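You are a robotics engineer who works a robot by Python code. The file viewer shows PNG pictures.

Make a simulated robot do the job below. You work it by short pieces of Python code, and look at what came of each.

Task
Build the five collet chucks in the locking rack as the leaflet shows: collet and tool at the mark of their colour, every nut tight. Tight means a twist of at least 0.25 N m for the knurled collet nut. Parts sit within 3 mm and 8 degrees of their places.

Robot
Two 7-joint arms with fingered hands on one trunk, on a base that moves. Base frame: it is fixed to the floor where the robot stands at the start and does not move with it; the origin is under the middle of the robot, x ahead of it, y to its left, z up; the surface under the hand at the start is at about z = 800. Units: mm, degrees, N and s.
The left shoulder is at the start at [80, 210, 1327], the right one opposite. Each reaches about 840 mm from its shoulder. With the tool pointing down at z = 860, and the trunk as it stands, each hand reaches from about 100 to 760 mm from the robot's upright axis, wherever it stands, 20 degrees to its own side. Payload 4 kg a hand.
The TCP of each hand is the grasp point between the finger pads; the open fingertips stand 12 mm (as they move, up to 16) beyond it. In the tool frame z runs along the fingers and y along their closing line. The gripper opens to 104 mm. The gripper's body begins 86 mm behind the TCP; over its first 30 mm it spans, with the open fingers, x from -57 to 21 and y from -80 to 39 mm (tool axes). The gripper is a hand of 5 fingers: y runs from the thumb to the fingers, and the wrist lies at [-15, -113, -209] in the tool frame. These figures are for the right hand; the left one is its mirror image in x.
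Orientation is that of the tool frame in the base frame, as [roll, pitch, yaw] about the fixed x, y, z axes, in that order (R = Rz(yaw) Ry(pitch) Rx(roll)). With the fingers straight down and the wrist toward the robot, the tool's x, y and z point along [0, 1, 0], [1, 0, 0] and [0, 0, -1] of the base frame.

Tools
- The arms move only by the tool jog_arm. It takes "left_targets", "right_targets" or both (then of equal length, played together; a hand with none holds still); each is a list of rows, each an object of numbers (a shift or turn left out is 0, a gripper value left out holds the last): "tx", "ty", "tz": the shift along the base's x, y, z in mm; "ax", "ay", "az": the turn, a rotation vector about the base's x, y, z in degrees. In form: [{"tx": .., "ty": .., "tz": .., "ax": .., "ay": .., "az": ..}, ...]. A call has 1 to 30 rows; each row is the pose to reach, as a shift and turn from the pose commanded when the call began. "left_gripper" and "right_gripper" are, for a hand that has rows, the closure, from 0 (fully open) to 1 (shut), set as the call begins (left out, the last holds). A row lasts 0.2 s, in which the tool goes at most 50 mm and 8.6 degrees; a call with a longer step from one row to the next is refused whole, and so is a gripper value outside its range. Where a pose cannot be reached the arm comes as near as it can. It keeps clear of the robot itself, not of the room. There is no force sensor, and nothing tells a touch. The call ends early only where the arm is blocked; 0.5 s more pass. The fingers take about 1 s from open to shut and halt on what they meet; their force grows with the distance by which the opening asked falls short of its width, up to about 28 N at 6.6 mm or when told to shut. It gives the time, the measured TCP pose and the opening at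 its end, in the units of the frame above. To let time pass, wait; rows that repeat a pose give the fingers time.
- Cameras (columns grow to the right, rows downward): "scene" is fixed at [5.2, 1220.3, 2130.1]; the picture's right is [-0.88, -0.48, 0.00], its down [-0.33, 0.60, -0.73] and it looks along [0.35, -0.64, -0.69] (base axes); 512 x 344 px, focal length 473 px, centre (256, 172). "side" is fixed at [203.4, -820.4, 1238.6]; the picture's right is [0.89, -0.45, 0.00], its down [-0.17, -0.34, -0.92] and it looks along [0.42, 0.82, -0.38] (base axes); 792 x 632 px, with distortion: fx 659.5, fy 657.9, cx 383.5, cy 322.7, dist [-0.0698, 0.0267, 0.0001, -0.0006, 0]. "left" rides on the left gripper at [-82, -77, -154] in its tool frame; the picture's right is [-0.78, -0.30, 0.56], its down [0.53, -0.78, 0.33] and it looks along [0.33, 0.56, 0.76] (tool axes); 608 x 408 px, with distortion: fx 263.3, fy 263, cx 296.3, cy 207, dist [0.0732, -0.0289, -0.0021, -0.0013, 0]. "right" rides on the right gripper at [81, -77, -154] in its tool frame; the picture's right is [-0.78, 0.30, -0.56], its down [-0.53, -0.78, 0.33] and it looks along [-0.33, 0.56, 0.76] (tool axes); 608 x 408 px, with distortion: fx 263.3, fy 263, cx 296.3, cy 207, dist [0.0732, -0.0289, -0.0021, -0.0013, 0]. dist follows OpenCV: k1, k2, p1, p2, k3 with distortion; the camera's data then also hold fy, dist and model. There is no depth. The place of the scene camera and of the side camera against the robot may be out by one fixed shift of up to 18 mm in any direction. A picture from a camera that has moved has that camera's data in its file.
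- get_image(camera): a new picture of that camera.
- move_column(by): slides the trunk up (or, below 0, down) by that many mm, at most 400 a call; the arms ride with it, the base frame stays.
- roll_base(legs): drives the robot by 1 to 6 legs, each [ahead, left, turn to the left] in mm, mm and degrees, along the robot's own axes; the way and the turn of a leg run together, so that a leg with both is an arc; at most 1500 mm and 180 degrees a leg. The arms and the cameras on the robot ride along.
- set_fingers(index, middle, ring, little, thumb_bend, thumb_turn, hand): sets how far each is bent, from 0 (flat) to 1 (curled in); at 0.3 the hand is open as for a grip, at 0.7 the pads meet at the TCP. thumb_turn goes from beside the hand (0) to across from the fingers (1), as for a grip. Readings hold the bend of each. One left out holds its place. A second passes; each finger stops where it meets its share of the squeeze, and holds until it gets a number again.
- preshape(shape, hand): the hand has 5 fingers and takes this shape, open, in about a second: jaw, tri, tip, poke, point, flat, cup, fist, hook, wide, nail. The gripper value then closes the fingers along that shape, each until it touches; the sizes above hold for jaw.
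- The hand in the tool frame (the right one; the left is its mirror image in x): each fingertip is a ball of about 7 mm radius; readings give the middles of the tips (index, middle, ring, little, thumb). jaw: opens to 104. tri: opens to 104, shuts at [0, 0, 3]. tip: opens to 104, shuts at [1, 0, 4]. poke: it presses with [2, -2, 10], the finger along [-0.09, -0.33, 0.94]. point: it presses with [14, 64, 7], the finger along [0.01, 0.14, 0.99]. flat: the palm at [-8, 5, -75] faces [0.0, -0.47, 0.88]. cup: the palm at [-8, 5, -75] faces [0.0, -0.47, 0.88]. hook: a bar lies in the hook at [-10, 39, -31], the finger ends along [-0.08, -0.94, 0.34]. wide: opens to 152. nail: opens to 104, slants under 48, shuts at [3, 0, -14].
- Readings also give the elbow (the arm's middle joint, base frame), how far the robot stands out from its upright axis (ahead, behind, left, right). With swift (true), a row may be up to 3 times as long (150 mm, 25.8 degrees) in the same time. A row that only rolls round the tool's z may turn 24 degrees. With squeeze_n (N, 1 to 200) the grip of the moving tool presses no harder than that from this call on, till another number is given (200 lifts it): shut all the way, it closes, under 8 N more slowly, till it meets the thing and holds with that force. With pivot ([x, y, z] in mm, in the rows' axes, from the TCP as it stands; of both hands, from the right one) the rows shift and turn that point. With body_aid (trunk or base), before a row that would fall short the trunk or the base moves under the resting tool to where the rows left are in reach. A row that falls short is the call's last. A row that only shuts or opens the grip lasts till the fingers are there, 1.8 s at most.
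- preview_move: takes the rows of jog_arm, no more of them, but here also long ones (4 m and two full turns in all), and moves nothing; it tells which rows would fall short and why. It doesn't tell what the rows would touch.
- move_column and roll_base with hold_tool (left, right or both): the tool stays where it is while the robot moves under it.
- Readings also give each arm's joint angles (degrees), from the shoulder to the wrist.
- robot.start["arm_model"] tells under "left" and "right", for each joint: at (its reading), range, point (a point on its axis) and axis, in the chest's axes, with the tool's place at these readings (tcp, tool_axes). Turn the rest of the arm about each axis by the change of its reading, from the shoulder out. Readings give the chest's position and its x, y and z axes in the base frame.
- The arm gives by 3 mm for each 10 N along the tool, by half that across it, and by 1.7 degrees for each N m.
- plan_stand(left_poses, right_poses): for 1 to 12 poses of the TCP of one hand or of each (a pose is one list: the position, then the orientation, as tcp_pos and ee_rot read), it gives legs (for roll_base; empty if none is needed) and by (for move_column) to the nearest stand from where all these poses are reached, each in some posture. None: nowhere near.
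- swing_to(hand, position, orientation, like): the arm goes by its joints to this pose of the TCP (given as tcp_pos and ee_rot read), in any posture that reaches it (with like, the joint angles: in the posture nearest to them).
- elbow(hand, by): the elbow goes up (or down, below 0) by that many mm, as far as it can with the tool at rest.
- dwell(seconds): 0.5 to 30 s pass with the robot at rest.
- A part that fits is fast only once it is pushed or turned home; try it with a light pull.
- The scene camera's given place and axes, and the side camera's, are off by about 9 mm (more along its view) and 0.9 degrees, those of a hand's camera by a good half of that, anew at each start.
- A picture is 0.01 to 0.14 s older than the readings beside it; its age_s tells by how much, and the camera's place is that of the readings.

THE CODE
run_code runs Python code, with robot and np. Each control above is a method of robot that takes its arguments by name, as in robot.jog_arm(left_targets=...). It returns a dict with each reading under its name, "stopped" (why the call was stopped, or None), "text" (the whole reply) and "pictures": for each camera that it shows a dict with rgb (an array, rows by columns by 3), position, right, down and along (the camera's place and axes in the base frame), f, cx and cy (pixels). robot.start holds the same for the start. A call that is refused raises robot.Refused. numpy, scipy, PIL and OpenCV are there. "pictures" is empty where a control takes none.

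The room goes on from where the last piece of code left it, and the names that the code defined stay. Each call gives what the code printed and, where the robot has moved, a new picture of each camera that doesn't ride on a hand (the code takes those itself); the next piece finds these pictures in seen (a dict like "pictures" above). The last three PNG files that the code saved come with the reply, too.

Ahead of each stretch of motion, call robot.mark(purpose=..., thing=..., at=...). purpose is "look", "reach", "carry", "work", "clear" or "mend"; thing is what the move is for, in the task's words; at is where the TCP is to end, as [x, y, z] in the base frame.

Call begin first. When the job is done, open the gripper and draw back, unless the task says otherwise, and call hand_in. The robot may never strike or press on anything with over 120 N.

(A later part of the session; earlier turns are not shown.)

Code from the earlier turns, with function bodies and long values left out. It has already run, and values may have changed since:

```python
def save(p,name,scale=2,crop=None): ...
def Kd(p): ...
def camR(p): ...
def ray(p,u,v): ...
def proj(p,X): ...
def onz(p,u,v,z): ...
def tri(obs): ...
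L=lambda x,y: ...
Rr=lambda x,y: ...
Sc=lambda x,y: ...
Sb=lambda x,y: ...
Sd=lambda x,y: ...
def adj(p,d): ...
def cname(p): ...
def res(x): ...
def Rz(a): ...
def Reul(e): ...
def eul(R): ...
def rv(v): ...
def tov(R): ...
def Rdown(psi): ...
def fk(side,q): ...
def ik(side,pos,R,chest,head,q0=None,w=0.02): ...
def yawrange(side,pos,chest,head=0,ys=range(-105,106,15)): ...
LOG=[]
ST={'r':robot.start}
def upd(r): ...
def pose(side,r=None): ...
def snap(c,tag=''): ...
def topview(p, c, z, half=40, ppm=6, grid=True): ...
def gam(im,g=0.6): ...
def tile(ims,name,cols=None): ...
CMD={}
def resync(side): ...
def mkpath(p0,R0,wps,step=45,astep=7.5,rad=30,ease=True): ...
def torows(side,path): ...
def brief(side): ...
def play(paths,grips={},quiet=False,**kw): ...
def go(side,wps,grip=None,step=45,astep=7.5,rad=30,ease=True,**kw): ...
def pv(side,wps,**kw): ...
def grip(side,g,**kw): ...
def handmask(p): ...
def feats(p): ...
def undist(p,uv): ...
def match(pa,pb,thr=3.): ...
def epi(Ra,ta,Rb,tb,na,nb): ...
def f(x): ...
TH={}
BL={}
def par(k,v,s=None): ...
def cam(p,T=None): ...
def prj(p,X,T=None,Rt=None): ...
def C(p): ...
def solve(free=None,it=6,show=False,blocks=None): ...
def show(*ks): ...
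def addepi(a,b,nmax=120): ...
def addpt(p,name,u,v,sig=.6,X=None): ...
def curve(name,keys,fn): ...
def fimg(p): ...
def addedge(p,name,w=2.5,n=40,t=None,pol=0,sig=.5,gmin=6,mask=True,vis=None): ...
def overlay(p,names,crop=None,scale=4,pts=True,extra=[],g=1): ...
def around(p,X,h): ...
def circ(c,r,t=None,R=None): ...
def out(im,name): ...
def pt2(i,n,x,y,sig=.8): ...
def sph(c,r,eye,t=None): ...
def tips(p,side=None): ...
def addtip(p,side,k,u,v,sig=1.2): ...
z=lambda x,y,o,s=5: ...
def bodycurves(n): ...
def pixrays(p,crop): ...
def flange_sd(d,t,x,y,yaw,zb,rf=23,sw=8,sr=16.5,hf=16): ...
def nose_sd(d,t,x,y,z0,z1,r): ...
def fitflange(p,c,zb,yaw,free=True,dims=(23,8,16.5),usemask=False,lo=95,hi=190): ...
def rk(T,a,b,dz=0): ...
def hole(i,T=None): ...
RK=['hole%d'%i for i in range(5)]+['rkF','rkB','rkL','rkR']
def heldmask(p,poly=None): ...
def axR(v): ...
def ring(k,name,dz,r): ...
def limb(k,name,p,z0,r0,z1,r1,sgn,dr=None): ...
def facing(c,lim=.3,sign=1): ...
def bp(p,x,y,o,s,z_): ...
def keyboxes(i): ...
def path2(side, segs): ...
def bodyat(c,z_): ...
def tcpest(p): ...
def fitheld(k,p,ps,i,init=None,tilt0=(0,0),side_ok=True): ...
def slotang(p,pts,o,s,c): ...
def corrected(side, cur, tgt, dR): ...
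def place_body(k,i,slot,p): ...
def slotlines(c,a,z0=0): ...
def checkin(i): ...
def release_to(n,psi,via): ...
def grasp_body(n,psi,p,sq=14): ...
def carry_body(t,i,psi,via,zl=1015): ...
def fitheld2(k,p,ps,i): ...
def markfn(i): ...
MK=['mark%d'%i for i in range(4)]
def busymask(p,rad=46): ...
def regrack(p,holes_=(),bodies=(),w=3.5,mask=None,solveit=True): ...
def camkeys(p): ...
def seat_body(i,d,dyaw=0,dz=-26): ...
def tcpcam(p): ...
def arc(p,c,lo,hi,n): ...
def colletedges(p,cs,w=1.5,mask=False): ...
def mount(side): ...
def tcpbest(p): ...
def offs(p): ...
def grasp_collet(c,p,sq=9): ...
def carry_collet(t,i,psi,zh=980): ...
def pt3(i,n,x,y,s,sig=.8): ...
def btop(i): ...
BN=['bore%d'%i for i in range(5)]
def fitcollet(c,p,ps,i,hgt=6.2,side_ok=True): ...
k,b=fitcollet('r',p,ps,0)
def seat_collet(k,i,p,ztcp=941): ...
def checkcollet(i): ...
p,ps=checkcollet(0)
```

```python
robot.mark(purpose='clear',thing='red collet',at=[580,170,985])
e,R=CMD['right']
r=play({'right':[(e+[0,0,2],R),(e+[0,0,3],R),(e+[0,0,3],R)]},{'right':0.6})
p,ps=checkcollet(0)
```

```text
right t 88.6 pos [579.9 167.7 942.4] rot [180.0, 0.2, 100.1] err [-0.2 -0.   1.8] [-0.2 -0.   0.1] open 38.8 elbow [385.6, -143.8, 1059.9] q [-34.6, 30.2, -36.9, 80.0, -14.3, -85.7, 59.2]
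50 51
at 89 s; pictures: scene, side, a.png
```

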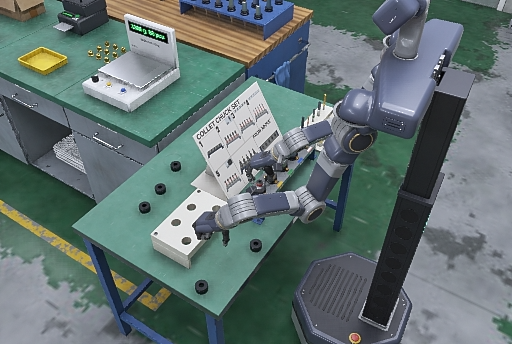

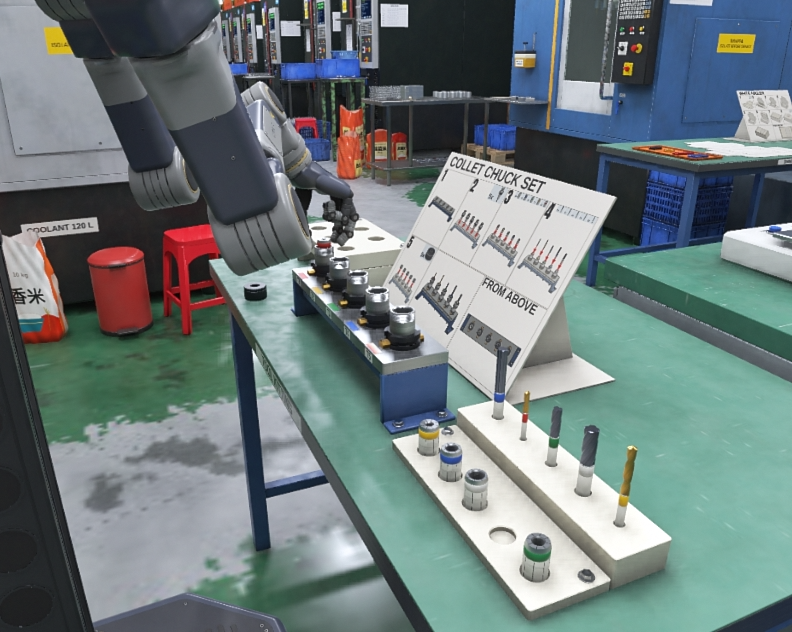

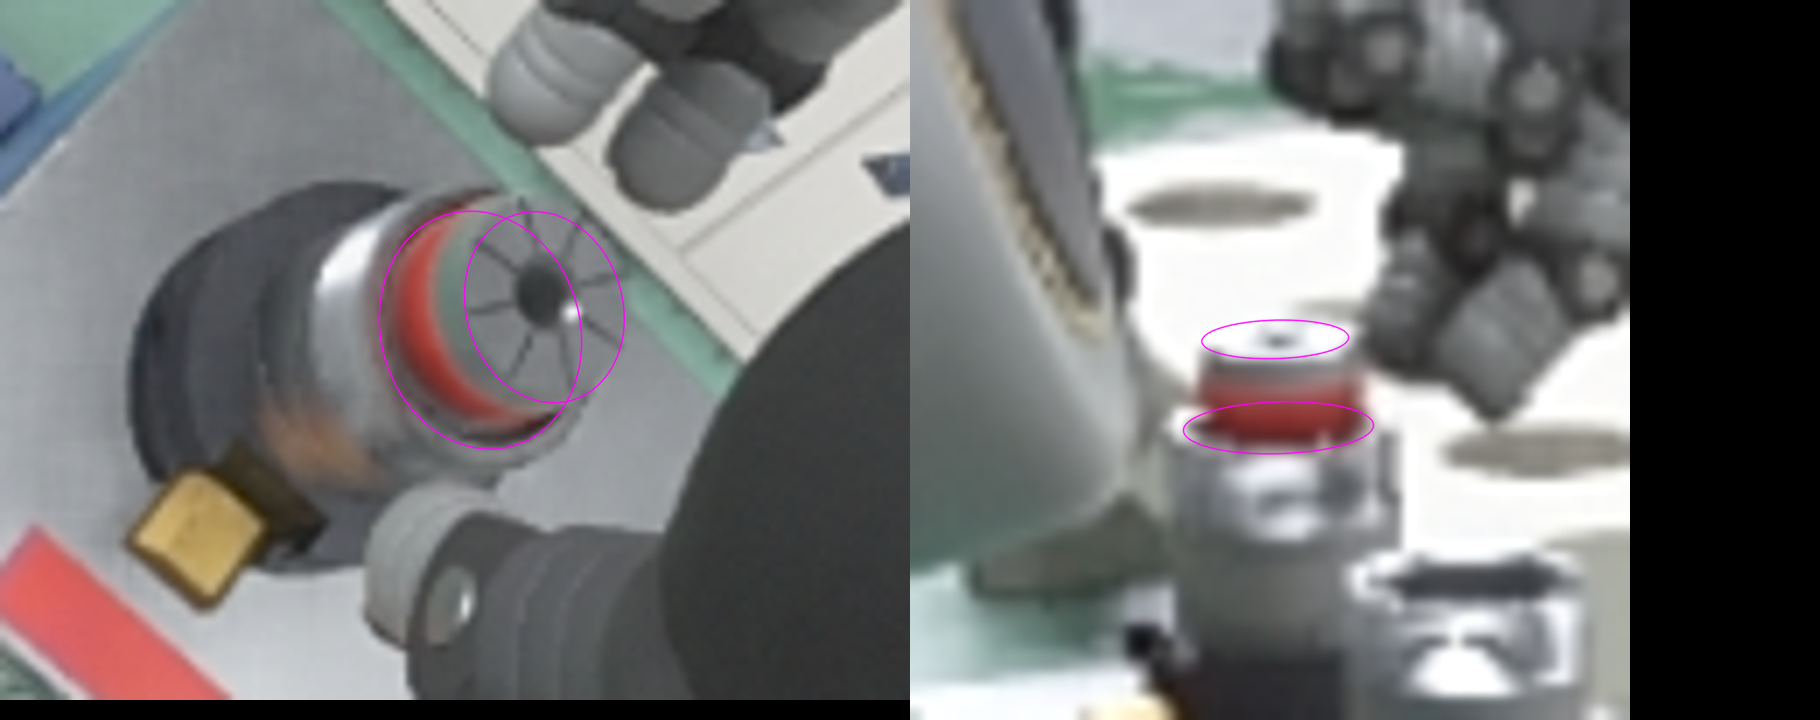

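```python
ims=[]
for j,i in [(27,3),(32,2),(37,1),(16,4)]:
    q=LOG[j];c=btop(i); ims.append(overlay(q,[],around(q,c-[0,0,8],32),7,g=.45))
for j,i in [(27,3),(32,2),(37,1),(16,4)]:
    q=LOG[j];c=btop(i); ims.append(overlay(q,[],around(q,c-[0,0,8],32),7,g=.45,extra=[circ(c,13),circ(c-[0,0,28],10.3)]))
tile(ims,'a.png',4)
```

```text
at 89 s; pictures: a.png
```

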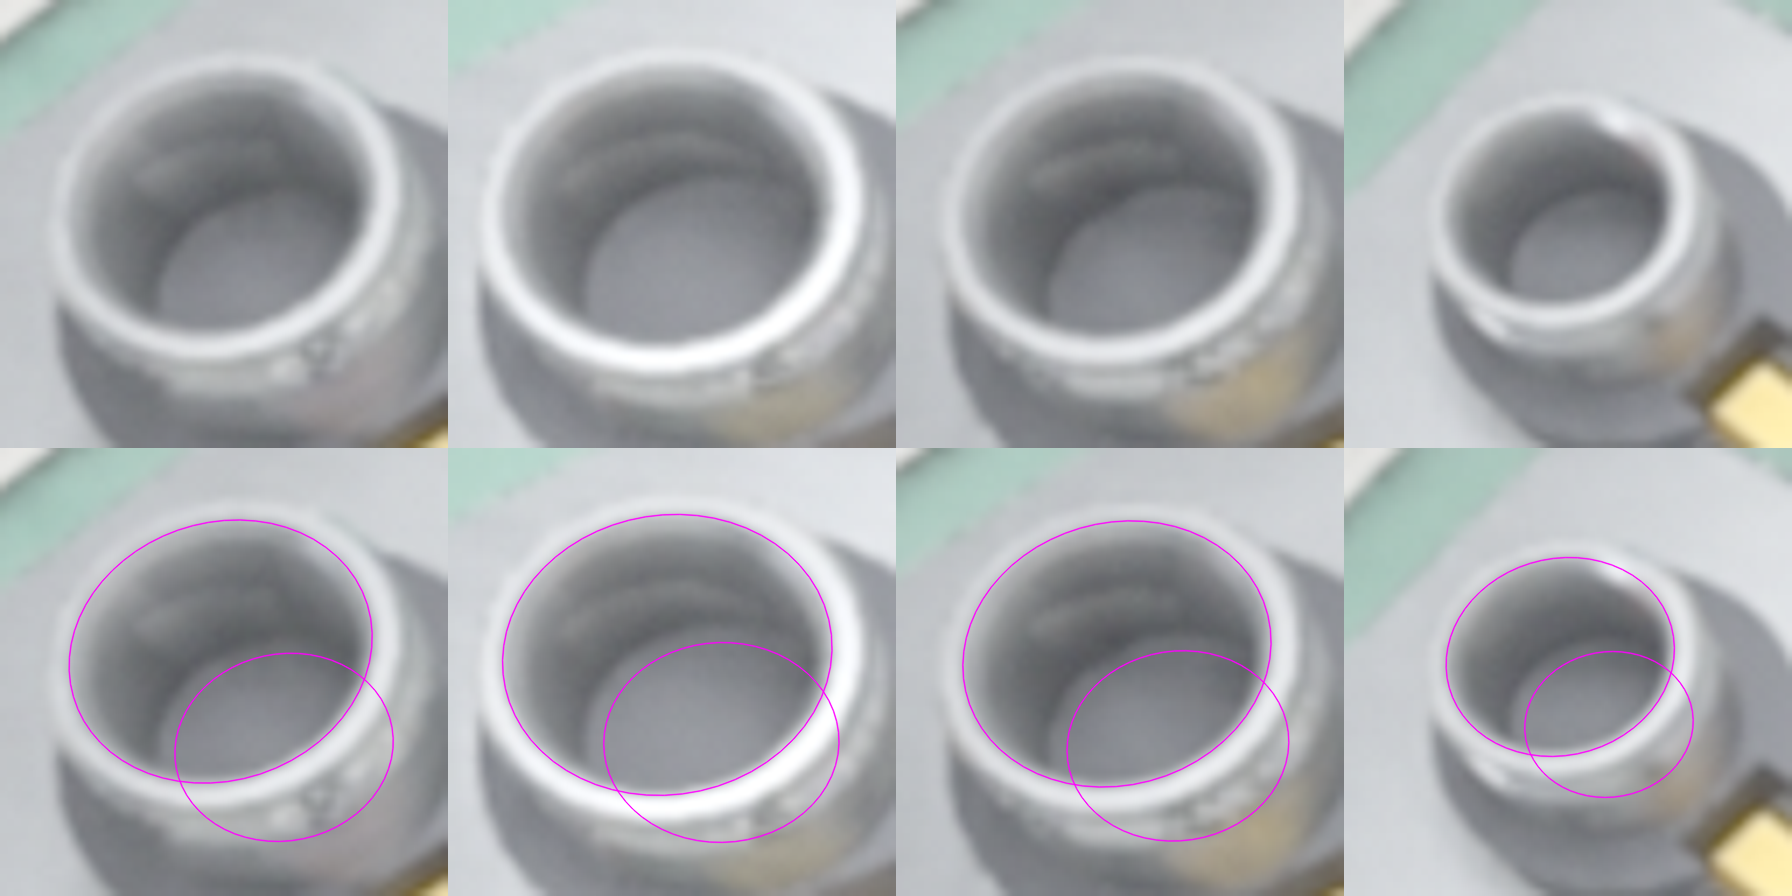

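```python
LEFTC=set('ybwg')
def to_collet(c):
    e,R=CMD['right']; q=TH['c'+c]
    robot.mark(purpose='reach',thing=CNAME[c]+' collet',at=[q[0],q[1],842])
    w=[([e[0],e[1],987],None),([530,-235,987],Rdown(-4)),([q[0],q[1],910],Rdown(-4)),([q[0],q[1],880],Rdown(-4))]
    if q[1]>-300: w=[([e[0],e[1],987],None),([q[0],q[1],987],Rdown(-4)),([q[0],q[1],880],Rdown(-4))]
    go('right',w,rad=30,grip=0.58)
    p=snap('right',c+' hover')
    for rep in range(3):
        colletedges(p,[x for x in LEFTC if TH['c'+x][1]>q[1]-10],w=3 if rep==0 else 1.5); solve(free=['pp%d'%p['id']])
    print(p['id'],TH['pp%d'%p['id']],tcpcam(p)[0],offs(p))
    out(overlay(p,['c'+x+s for x in LEFTC for s in('_m','_b0','_b1','_h')],(100,150,340,330),4,g=.8),'b.png')
    return p
CNAME=dict(r='red',y='yellow',g='green',b='blue',w='white')
def grasp_collet(c,p,sq=9):
    R=CMD['right'][1]; o=offs(p); o[2]=min(o[2],1.5); t=np.array([*TH['c'+c][:2],TH['cd'][0]-4.3])-0.3*R[:,1]-o
    go('right',[(t+[0,0,22],R),(t,R)],step=20)
    r=grip('right',1.0,squeeze_n=sq);print(r['right_fingertips']); LEFTC.discard(c)
    return t,TH['cd'][0]-pose('right')[0][2]-.7
def fetch_collet(c,i,psi):
    p=to_collet(c); t,hgt=grasp_collet(c,p)
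    if not 13<ST['r']['right_opening']<24: print('odd grip'); return
    p,ps=carry_collet(t,i,psi,zh=977);print(p['id'],ps['id'])
    regrack(p,w=3.5)
    k,b=fitcollet(c,p,ps,i,hgt); return k,p
k,p=fetch_collet('y',1,5)
```

```text
right t 91.8 pos [ 526.5 -268.9  881.1] rot [-179.6, 0.0, 86.0] err [-0.2  0.6  1.1] [0.  0.4 0. ] open 44.5 elbow [127.6, -178.6, 1061.8] q [12.2, -24.5, 8.0, 115.8, 14.2, -56.3, -18.6]
52 [ 1.   0.1  0.1 -0.  -0.   0. ] [ 526.  -268.1  880.7] [-0.5  1.2  0.8]
right t 92.7 pos [ 526.6 -268.3  842.4] rot [-179.7, 0.0, 86.0] err [-0.3  2.4  2. ] [0.  0.3 0. ] open 44.5 elbow [128.5, -171.4, 1064.3] q [13.6, -24.5, 6.8, 108.6, 15.3, -49.3, -21.2]
right t 94.4 pos [ 526.7 -268.3  842.8] rot [-179.7, 0.0, 86.0] err [-0.2  2.4  2.4] [0.  0.3 0. ] open 16.1 elbow [128.5, -171.4, 1064.3] q [13.6, -24.6, 6.8, 108.7, 15.3, -49.3, -21.1]
[[9.5, 12.3, 4.4], [-8.4, 14.2, 4.2], [-24.5, -6.7, -55.1], [-36.7, -8.1, -62.0], [0.5, -20.3, 3.3]]
right t 97.9 pos [573.4  92.2 979.5] rot [-179.8, -0.1, 95.1] err [-1.4 -0.   2.5] [0.1 0.2 0.1] open 15.7 elbow [360.5, -178.1, 1045.1] q [-25.5, 22.3, -37.0, 98.0, -17.4, -94.9, 53.1]
[[7.9, 12.0, 3.9], [-8.6, 12.7, 3.6], [-24.8, -5.0, -65.3], [-37.2, -5.3, -70.8], [-0.4, -16.5, 3.4]]
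53 54
reg 53 [20, 20, 0, 20, 23, 10, 0] [0.02, -0.3, 0.64, -0.02, -0.01, 0.12] [0.26, 0.26, 0.26, 0.05, 0.06, 0.03]
held [573.6  91.8 983.    1.5   0.1] bottom [573.5  92.8 943. ] bore [575.   92.6 931.5] tcp [573.5  92.2 980. ] offs [-1.3  0.   3. ] [40.   9.7]
at 98 s; pictures: scene, side, b.png, a.png
```

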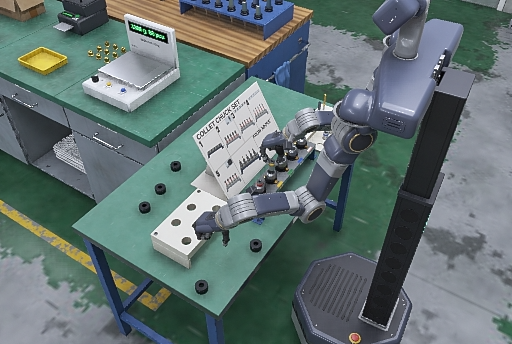

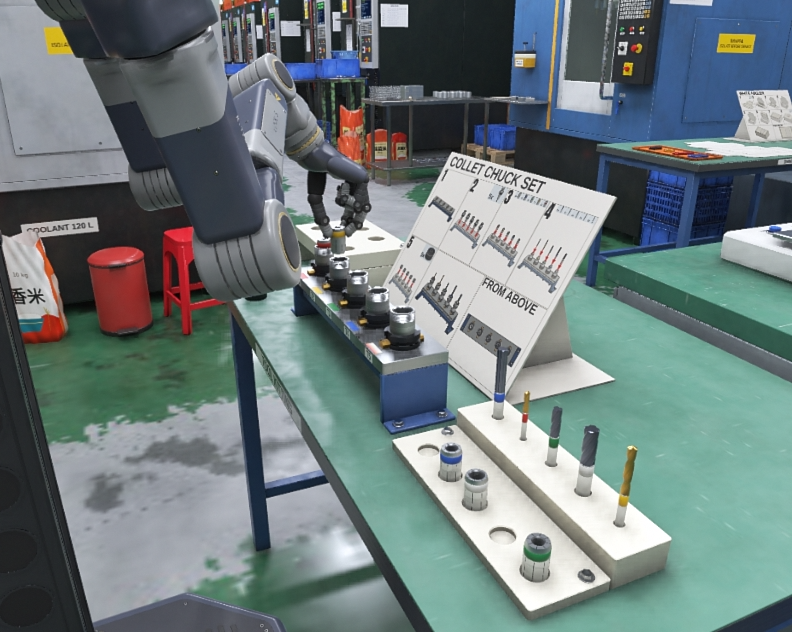

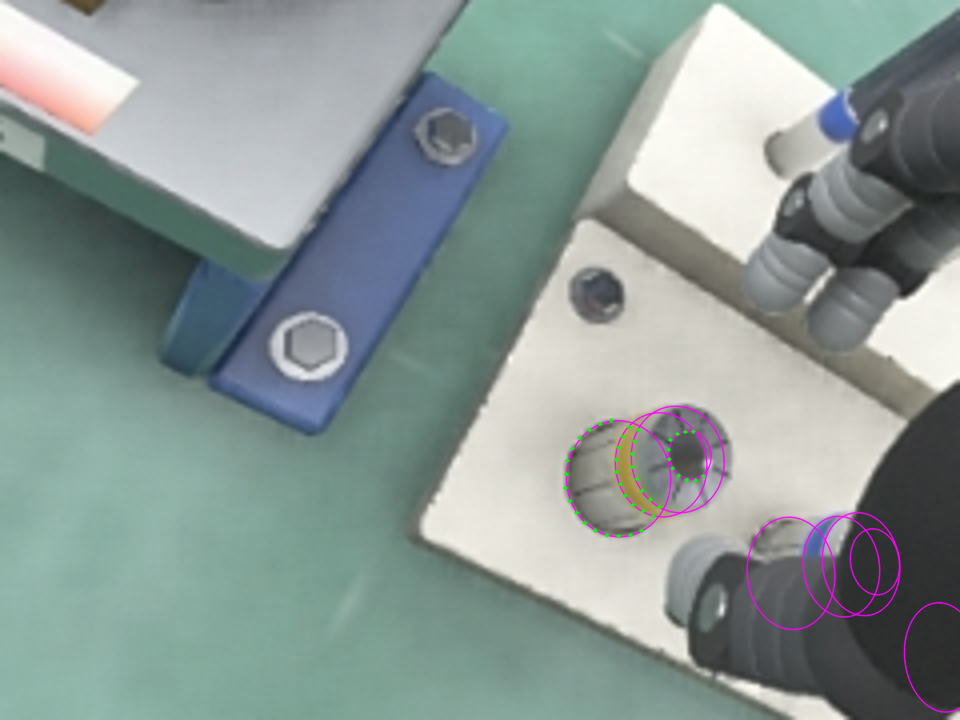

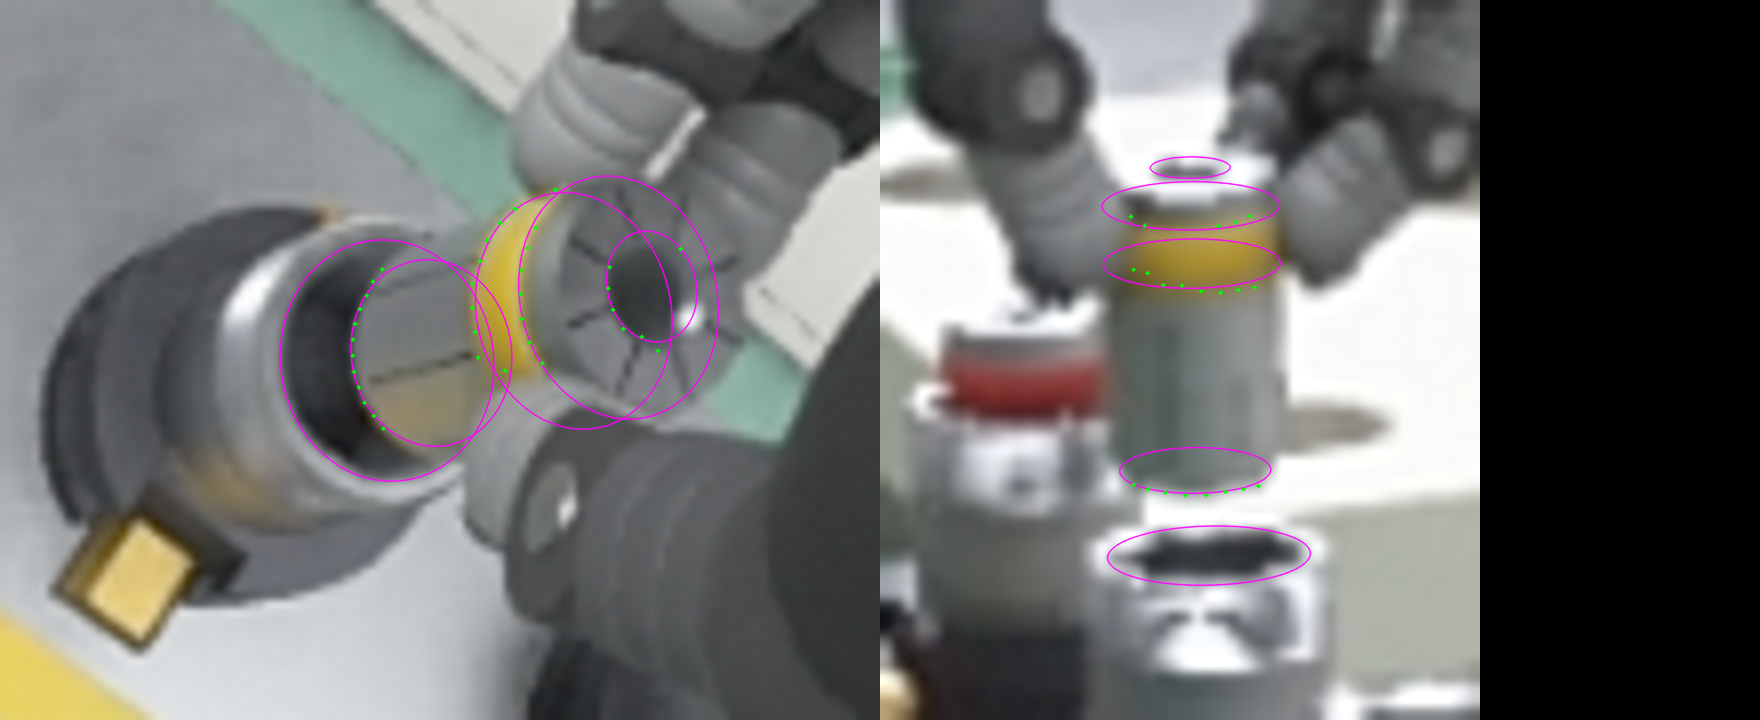

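```python
def put_collet(k,i,p):
    seat_collet(k,i,p,943.3)
    if pose('right')[0][2]>949: print('held up'); return checkcollet(i)
    e,R=CMD['right']; robot.mark(purpose='clear',thing='collet',at=[e[0],e[1],987])
    r=play({'right':[(e+[0,0,1],R),(e+[0,0,2],R)]},{'right':0.58})
    return checkcollet(i)
p,ps=put_collet(k,1,p)
```

```text
right t 99.4 pos [575.8  91.7 943. ] rot [-179.8, -0.1, 95.1] err [-0.5 -0.6  2.7] [0.1 0.2 0.1] open 13.3 elbow [346.5, -186.5, 1036.9] q [-24.7, 18.9, -37.3, 94.0, -19.1, -88.1, 54.6]
[[9.5, 11.6, 4.1], [-8.6, 12.7, 3.6], [-24.8, -5.0, -65.3], [-37.2, -5.3, -70.8], [-0.4, -16.5, 3.4]]
right t 100.3 pos [575.2  92.9 944.5] rot [-179.8, -0.1, 95.1] err [-1.1  0.6  2.2] [0.1 0.2 0.1] open 35.3 elbow [346.5, -186.5, 1036.9] q [-24.8, 18.8, -37.4, 94.1, -19.2, -88.3, 54.7]
55 56
at 100 s; pictures: scene, side, a.png
```

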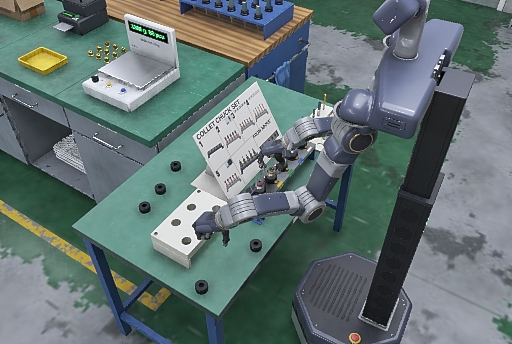

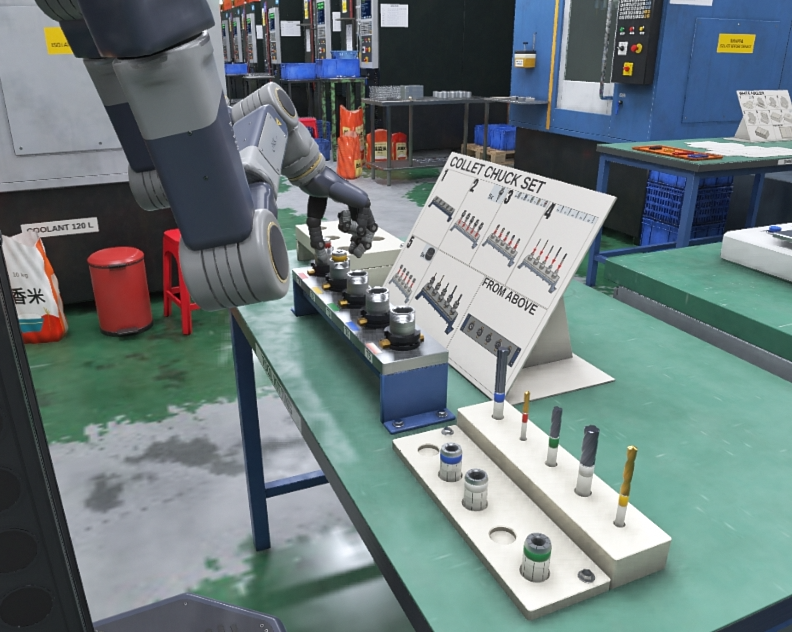

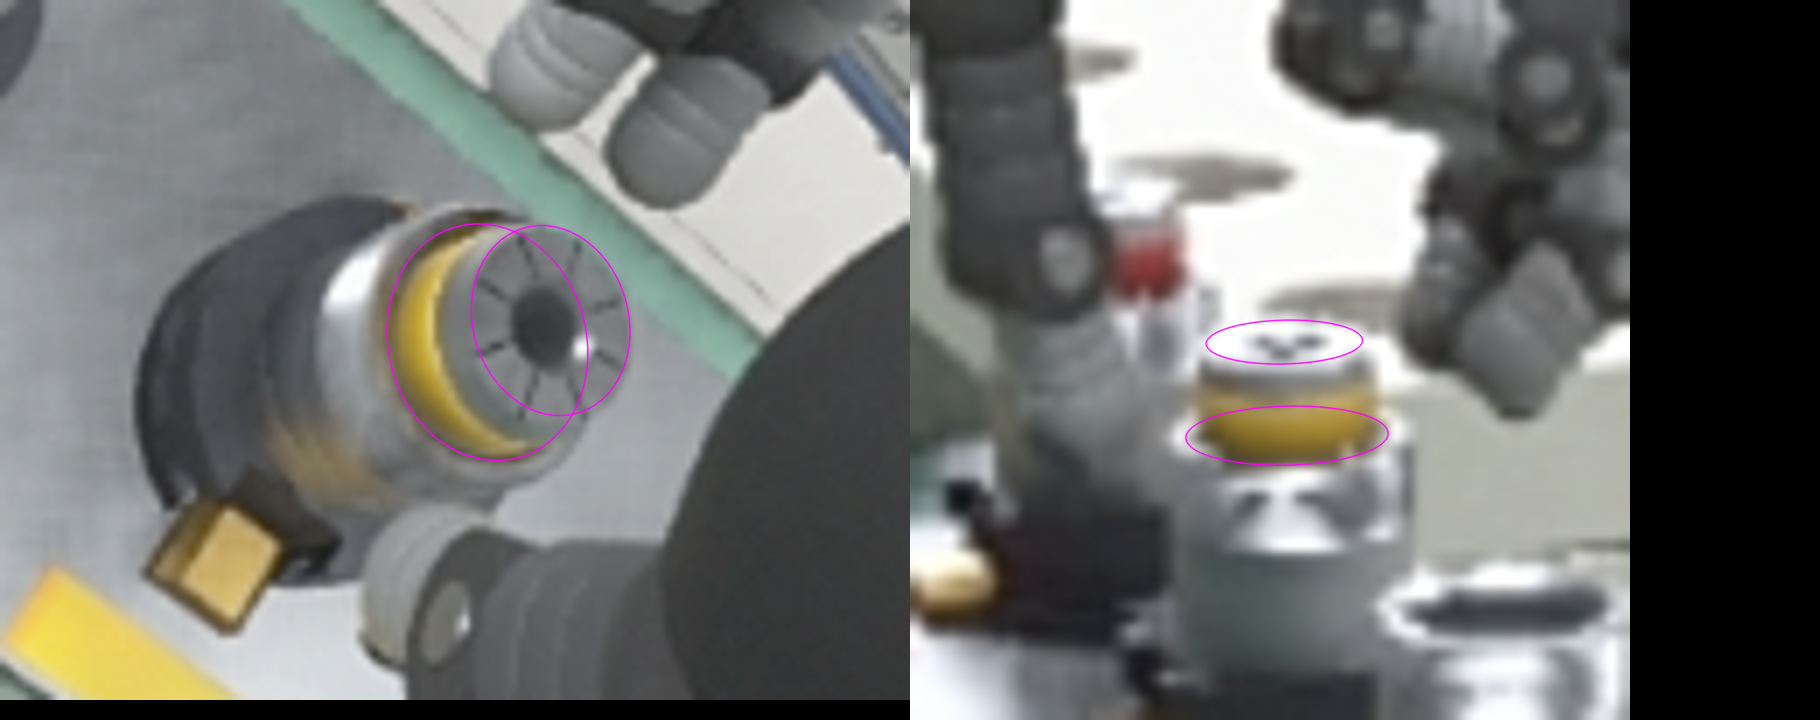

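```python
k,p=fetch_collet('g',2,0)
```

```text
right t 104.1 pos [ 513.7 -480.7  882.7] rot [-180.0, 0.1, 86.1] err [ 0.7 -3.8  2.7] [-0.1  0.   0.1] open 43.8 elbow [295.2, -212.2, 1026.1] q [32.3, 7.6, 36.3, 92.4, 28.8, -82.3, -64.8]
57 [ 0.5 -1.1  0.4 -0.1  0.   0.1] [ 513.4 -479.9  883.4] [ 0.5 -3.3  3.2]
right t 106.0 pos [ 511.9 -473.7  841.2] rot [-179.9, 0.2, 86.1] err [-0.2 -0.1  1.5] [-0.2  0.1  0.1] open 43.8 elbow [283.5, -205.0, 1027.9] q [31.5, 4.7, 35.9, 86.9, 31.1, -74.8, -67.8]
right t 107.9 pos [ 512.1 -473.8  841. ] rot [-179.9, 0.2, 86.1] err [-0.  -0.2  1.3] [-0.2  0.1  0.1] open 14.6 elbow [283.5, -205.0, 1027.9] q [31.5, 4.7, 35.9, 86.9, 31.1, -74.8, -67.9]
[[9.8, 10.8, 4.0], [-7.7, 16.6, 4.3], [-25.7, -6.7, -58.8], [-36.3, -8.6, -64.2], [-0.2, -17.3, 2.8]]
right t 111.2 pos [569.4  14.7 978.5] rot [179.9, 0.2, 89.7] err [-0.4  0.4  1.5] [-0.2 -0.1 -0.3] open 0.4 elbow [306.6, -206.7, 1030.8] q [-17.3, 10.5, -34.4, 109.6, -23.0, -93.9, 46.2]
[[9.1, 1.5, 3.7], [-8.6, 2.8, 3.6], [-25.6, -5.6, -64.9], [-36.8, -6.3, -70.0], [0.0, -3.9, 2.2]]
58 59
reg 58 [20, 20, 20, 0, 30, 7, 6] [1.15, -1.04, 0.95, -0.01, -0.05, 0.09] [0.25, 0.24, 0.2, 0.04, 0.06, 0.03]
held [571.1  15.1 980.7  -3.5  -0.5] bottom [571.4  12.6 940.7] bore [570.3  14.5 931.5] tcp [569.4  15.1 978.9] offs [-0.4  0.7  1.9] [40.   9.7]
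at 111 s; pictures: scene, side, b.png, a.png
```

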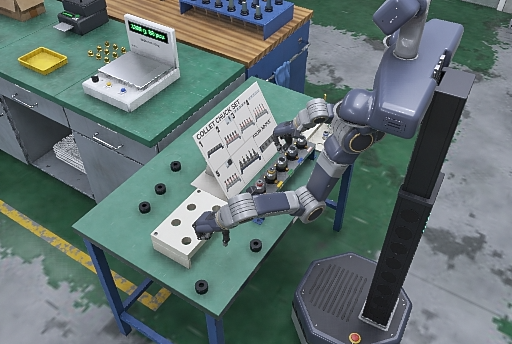

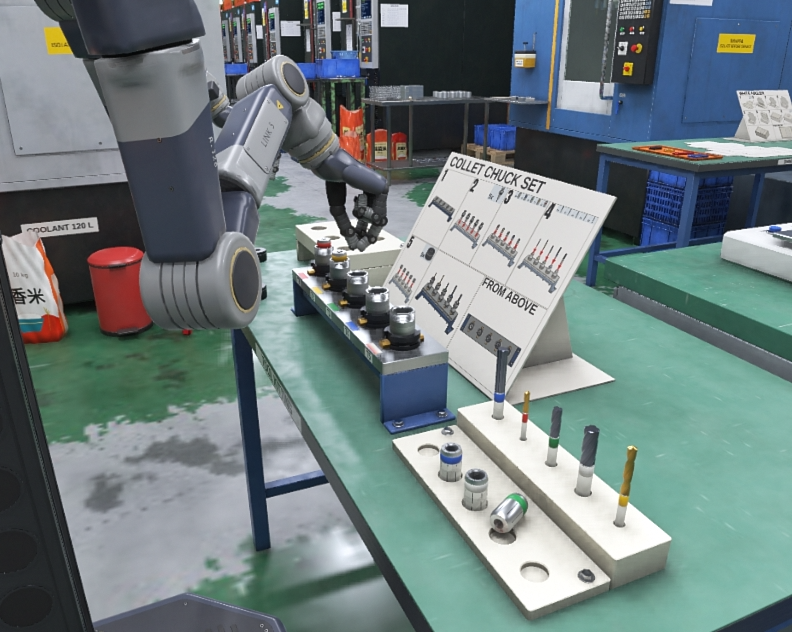

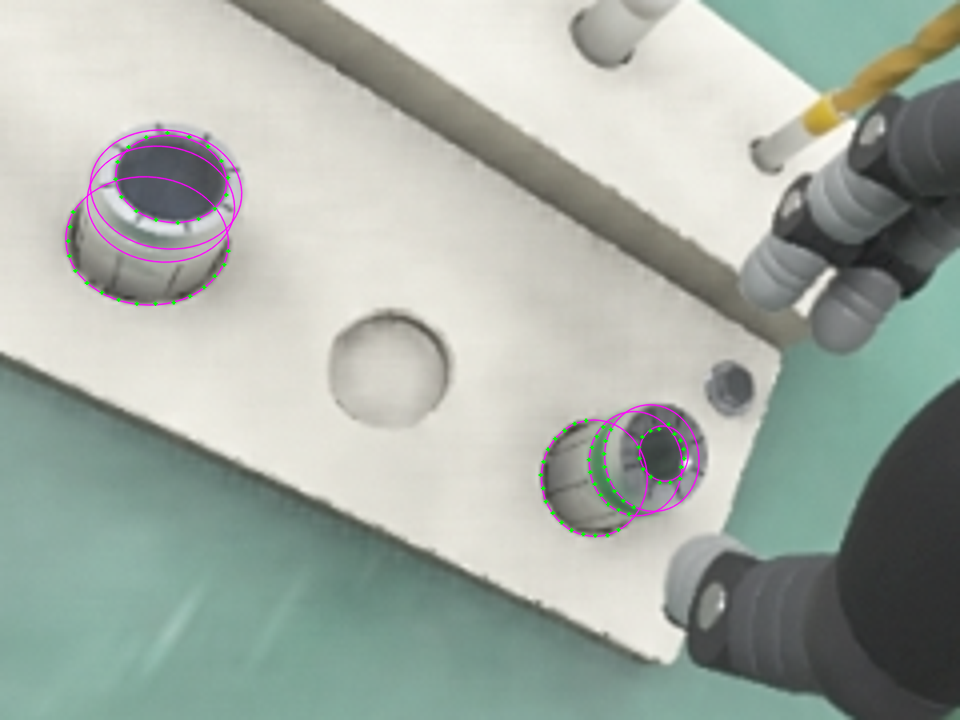

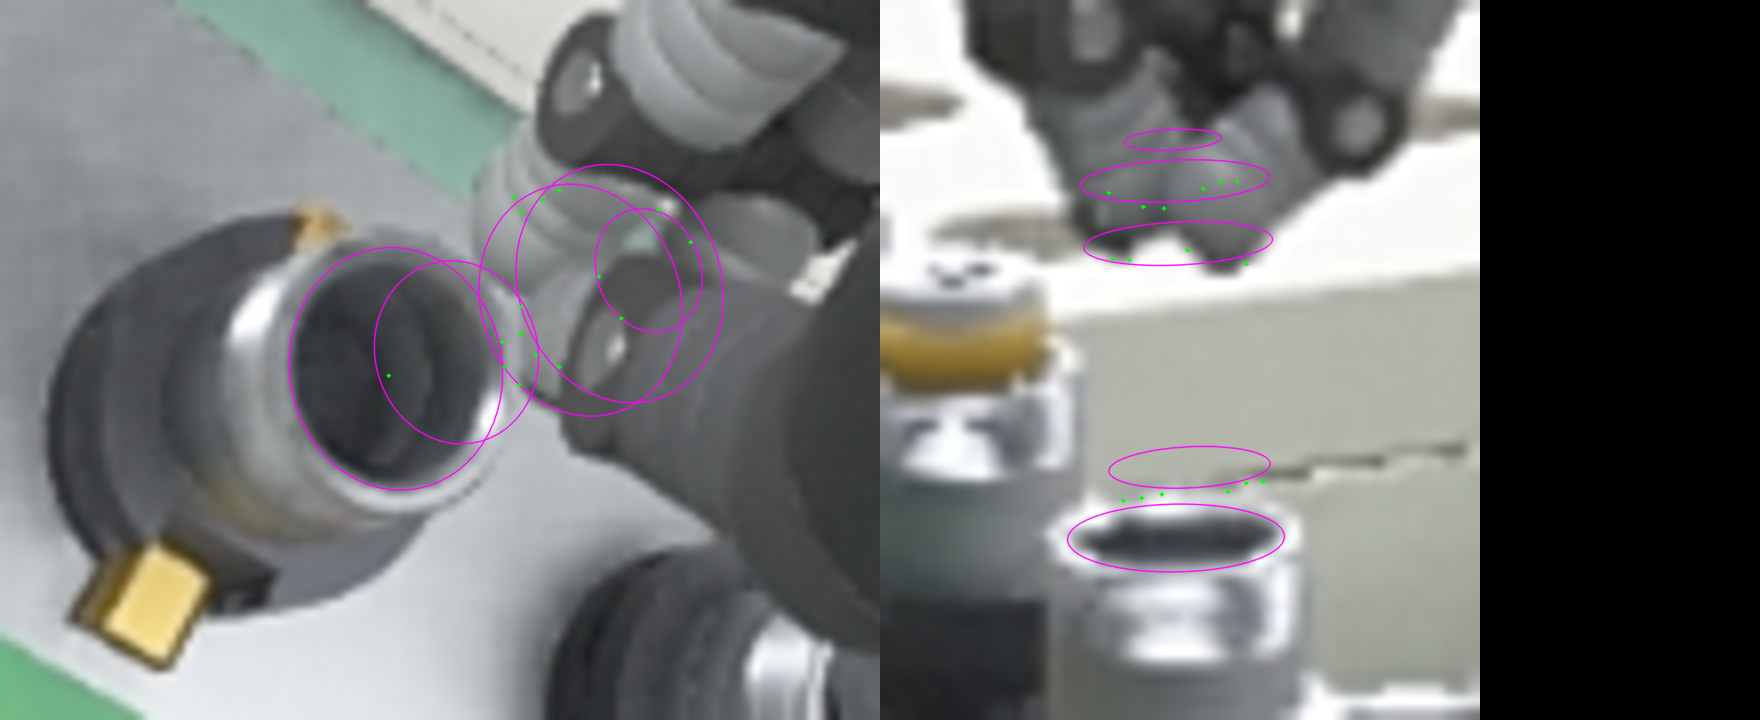

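```python
for kk in [kk for kk in BL if kk[0]=='e' and kk[2].startswith('Hg')]: BL.pop(kk)
ps=snap('side');pc=snap('scene');print(ps['id'],pc['id'])
save(ps,'a.png',10,(450,460,560,560))
q=LOG[43];cm=LOG[42]['position'];print(prj(q,cm))
tile([overlay(q,[],(180,70,300,190),7,extra=[sph(cm,10,cam(q)[1])]),overlay(pc,[],(170,180,260,270),9,extra=[sph(cm,10,cam(pc)[1])])],'b.png')
```

```text
60 61
[[215.5  99.5]]
at 111 s; pictures: a.png, b.png
```

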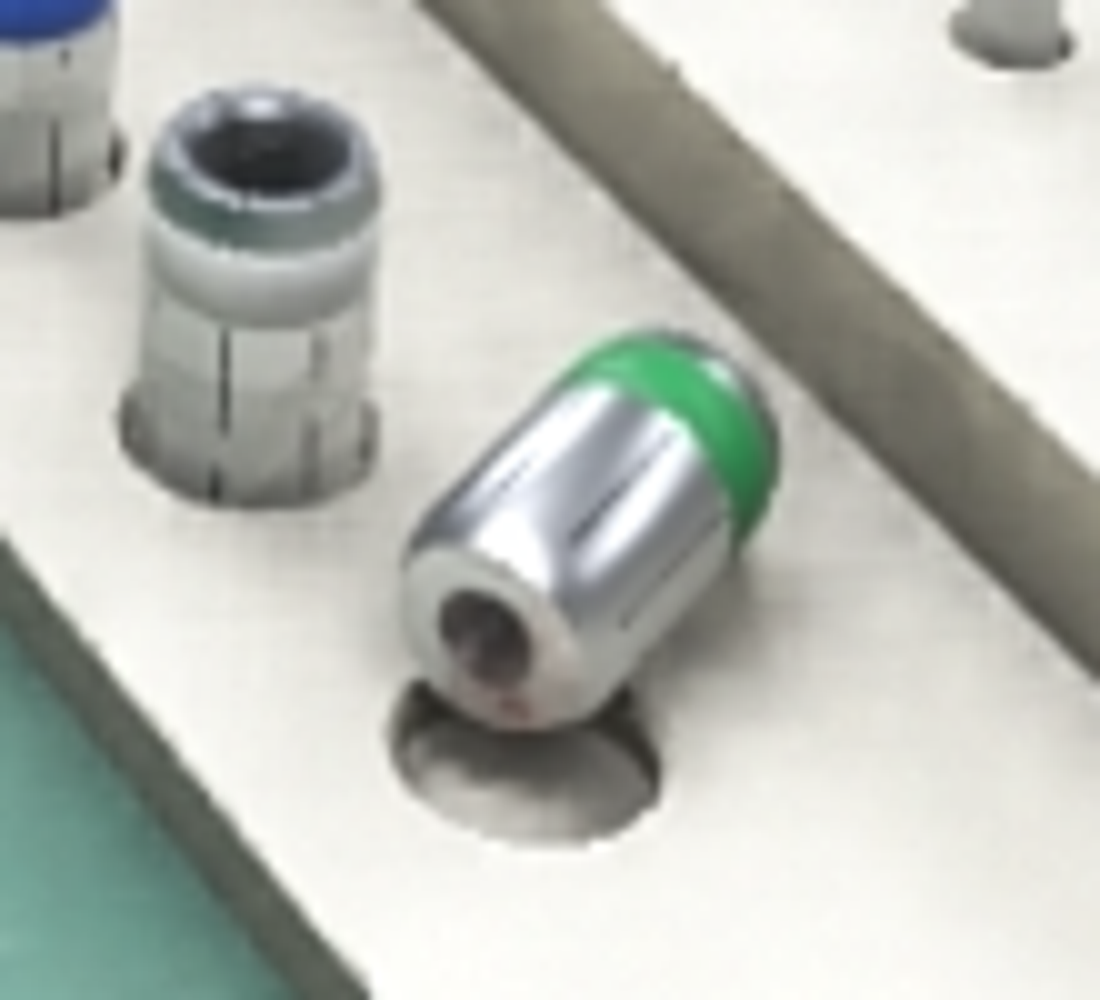

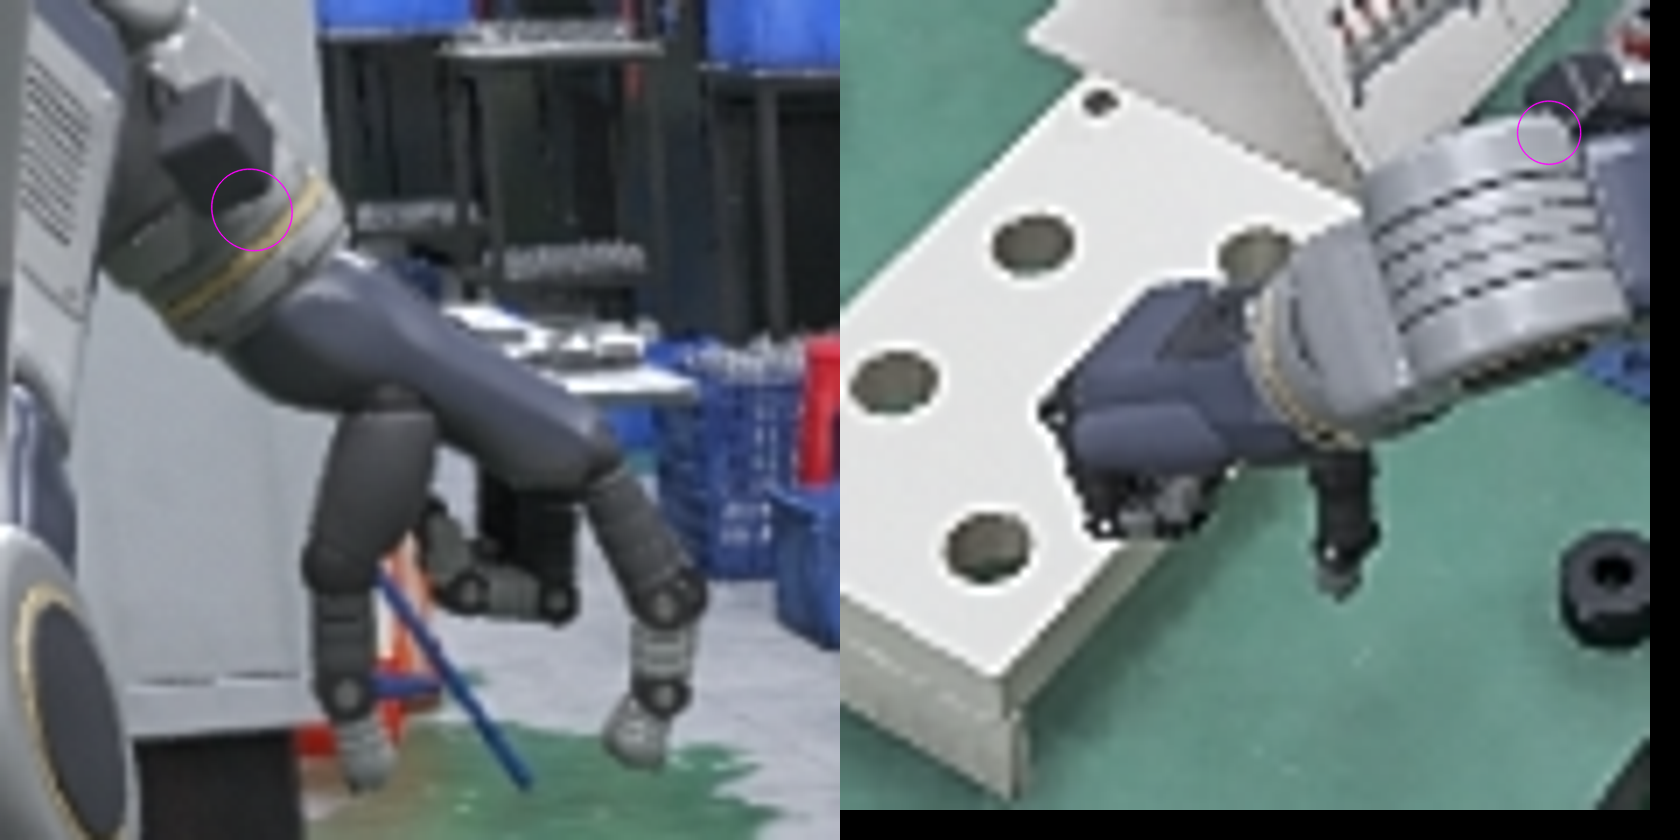

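```python
def lyR(v):
    u=np.array([np.cos(np.radians(v[3]))*np.cos(np.radians(v[4])),np.sin(np.radians(v[3]))*np.cos(np.radians(v[4])),np.sin(np.radians(v[4]))]); a=np.cross([0,0,1.],u);a/=np.linalg.norm(a); return np.c_[a,np.cross(u,a),u]
f0=bp(ps,485,635,(450,460),10,822);h0_=bp(ps,690,430,(450,460),10,823);print(f0,h0_)
u=(h0_-f0);ang=np.degrees(np.arctan2(u[1],u[0]));print(ang)
TH.pop('LG',None);par('LG',[*(f0+40*u/np.linalg.norm(u))[:2],823.2,ang,0],[5,5,.5,10,1.5])
def lring(name,dz,r): curve(name,['LG'],lambda T,t:circ(T['LG'][:3]+lyR(T['LG'])@[0,0,dz],r,t,lyR(T['LG'])))
def llimb(name,p,sgn):
    def fn(T,t):
        v=T['LG'];R=lyR(v); e=R.T@(cam(p,T)[1]-v[:3]); rho=np.hypot(e[0],e[1]); ph=np.arctan2(e[1],e[0])+sgn*np.arccos(11.2/rho)
        return v[:3]+np.c_[11.2*np.cos(ph)+0*t,11.2*np.sin(ph)+0*t,-6-26*t]@R.T
    curve(name,['LG'],fn)
lring('LG_b0',-4.96,11.2);lring('LG_b1',-12.54,11.2);lring('LG_f',-40,4.4);lring('LG_m',0,6);lring('LG_f2',-37,11)
def larc(p,lo,hi,n):
    e=lyR(TH['LG']).T@(cam(p)[1]-TH['LG'][:3]); return np.arctan2(e[1],e[0])/2/np.pi+np.linspace(lo,hi,n)
llimb('LG_s1',ps,1);llimb('LG_s2',ps,-1)
for rep in range(3):
    w=2.5 if rep==0 else 1.5
    addedge(ps,'LG_b1',w=w,t=larc(ps,-.2,.2,14));addedge(ps,'LG_f',w=w,n=16);addedge(ps,'LG_s1',w=w,n=14);addedge(ps,'LG_s2',w=w,n=14)
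    solve(free=['LG'])
show('LG');print('foot',TH['LG'][:3]+lyR(TH['LG'])@[0,0,-40])
out(overlay(ps,['LG_b0','LG_b1','LG_f','LG_m','LG_f2','LG_s1','LG_s2'],(450,460,560,560),10),'a.png')
```

```text
[ 514.6 -419.6  822. ] [ 549.4 -404.8  823. ]
22.9804119218395
LG [549.43, -404.84, 823.14, 25.0, -0.79] +- [0.65, 0.59, 0.49, 0.63, 0.82]
foot [ 513.2 -421.7  823.7]
at 111 s; pictures: a.png
```

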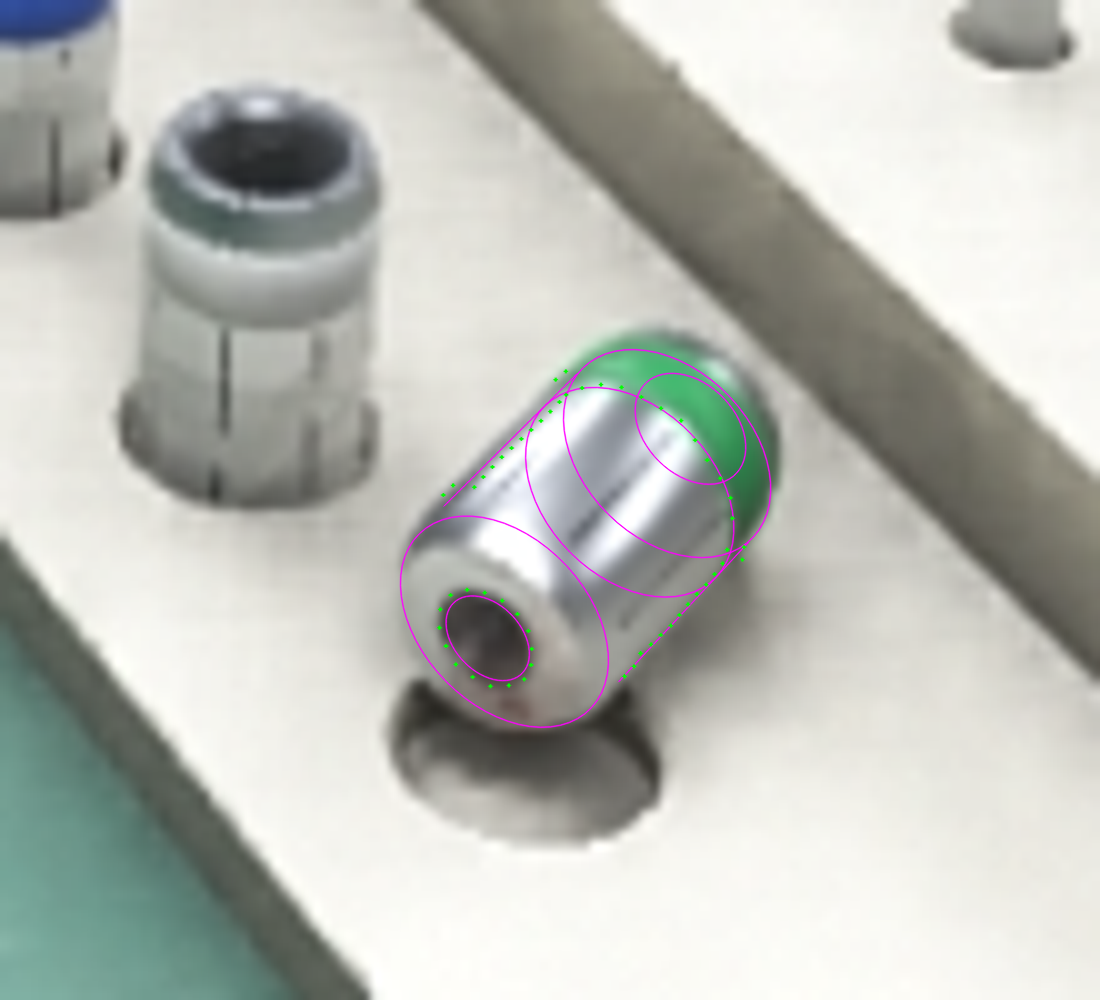

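```python
def reach_collet(c,psi):
    e,R=CMD['right']; q=TH['c'+c]; R1=Rdown(psi); t=np.array([q[0],q[1],TH['cd'][0]-5.5])-0.3*R1[:,1]-[-.2,.8,1.2]
    robot.mark(purpose='reach',thing=CNAME[c]+' collet',at=[q[0],q[1],841])
    w=[([e[0],e[1],990],None),([530,-235,990],R1),([t[0],t[1],915],R1),([t[0],t[1],875],R1)]
    if e[2]>970: w=w[1:]
    pa=mkpath(*CMD['right'],w,rad=30); pa+=mkpath(*pa[-1],[(t,R1)],step=14,ease=False)
    play({'right':pa},{'right':.58})
    p=snap('right',c+' open')
    for rep in range(3):
        colletedges(p,[x for x in LEFTC if TH['c'+x][1]>q[1]-10],w=3.5 if rep==0 else 1.5); solve(free=['pp%d'%p['id']])
    d=np.array([q[0],q[1],TH['cd'][0]-5.5])-0.3*R1[:,1]-tcpbest(p)
    print(p['id'],TH['pp%d'%p['id']],'cam',tcpcam(p)[0],'to go',d,'in tool',R1.T@d)
    out(overlay(p,['c'+x+s for x in LEFTC for s in('_m','_b0','_b1','_h')],(120,150,360,330),4,g=.8),'b.png')
    return p,d
def close_collet(c,d,sq=9):
    e,R=CMD['right']; d=d*(np.abs(d)>.6)
    r=play({'right':[(e+d,R)]*6},{'right':1.0},squeeze_n=sq);f=np.array(r['right_fingertips']);print(f[[0,1,4]]); 
    ok=abs(f[0,1]-f[1,1])<3.2 and 13<r['right_opening']<24; print('grip ok',ok)
    return e+d,TH['cd'][0]-pose('right')[0][2]-.3,ok
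LEFTC=set('bw')
p,d=reach_collet('w',20)
```

```text
right t 114.4 pos [ 518.8 -373.6  841.2] rot [-180.0, -0.1, 109.9] err [-0.8  0.5  2.4] [ 0.1  0.  -0.1] open 43.5 elbow [239.6, -187.6, 1030.2] q [26.6, -3.7, 27.5, 93.6, 37.7, -80.7, -76.7]
62 [ 0.7 -0.3 -0.1 -0.  -0.  -0. ] cam [ 518.8 -373.9  841.5] to go [ 0.6  0.5 -1.4] in tool [0.2 0.8 1.4]
at 114 s; pictures: scene, side, b.png
```

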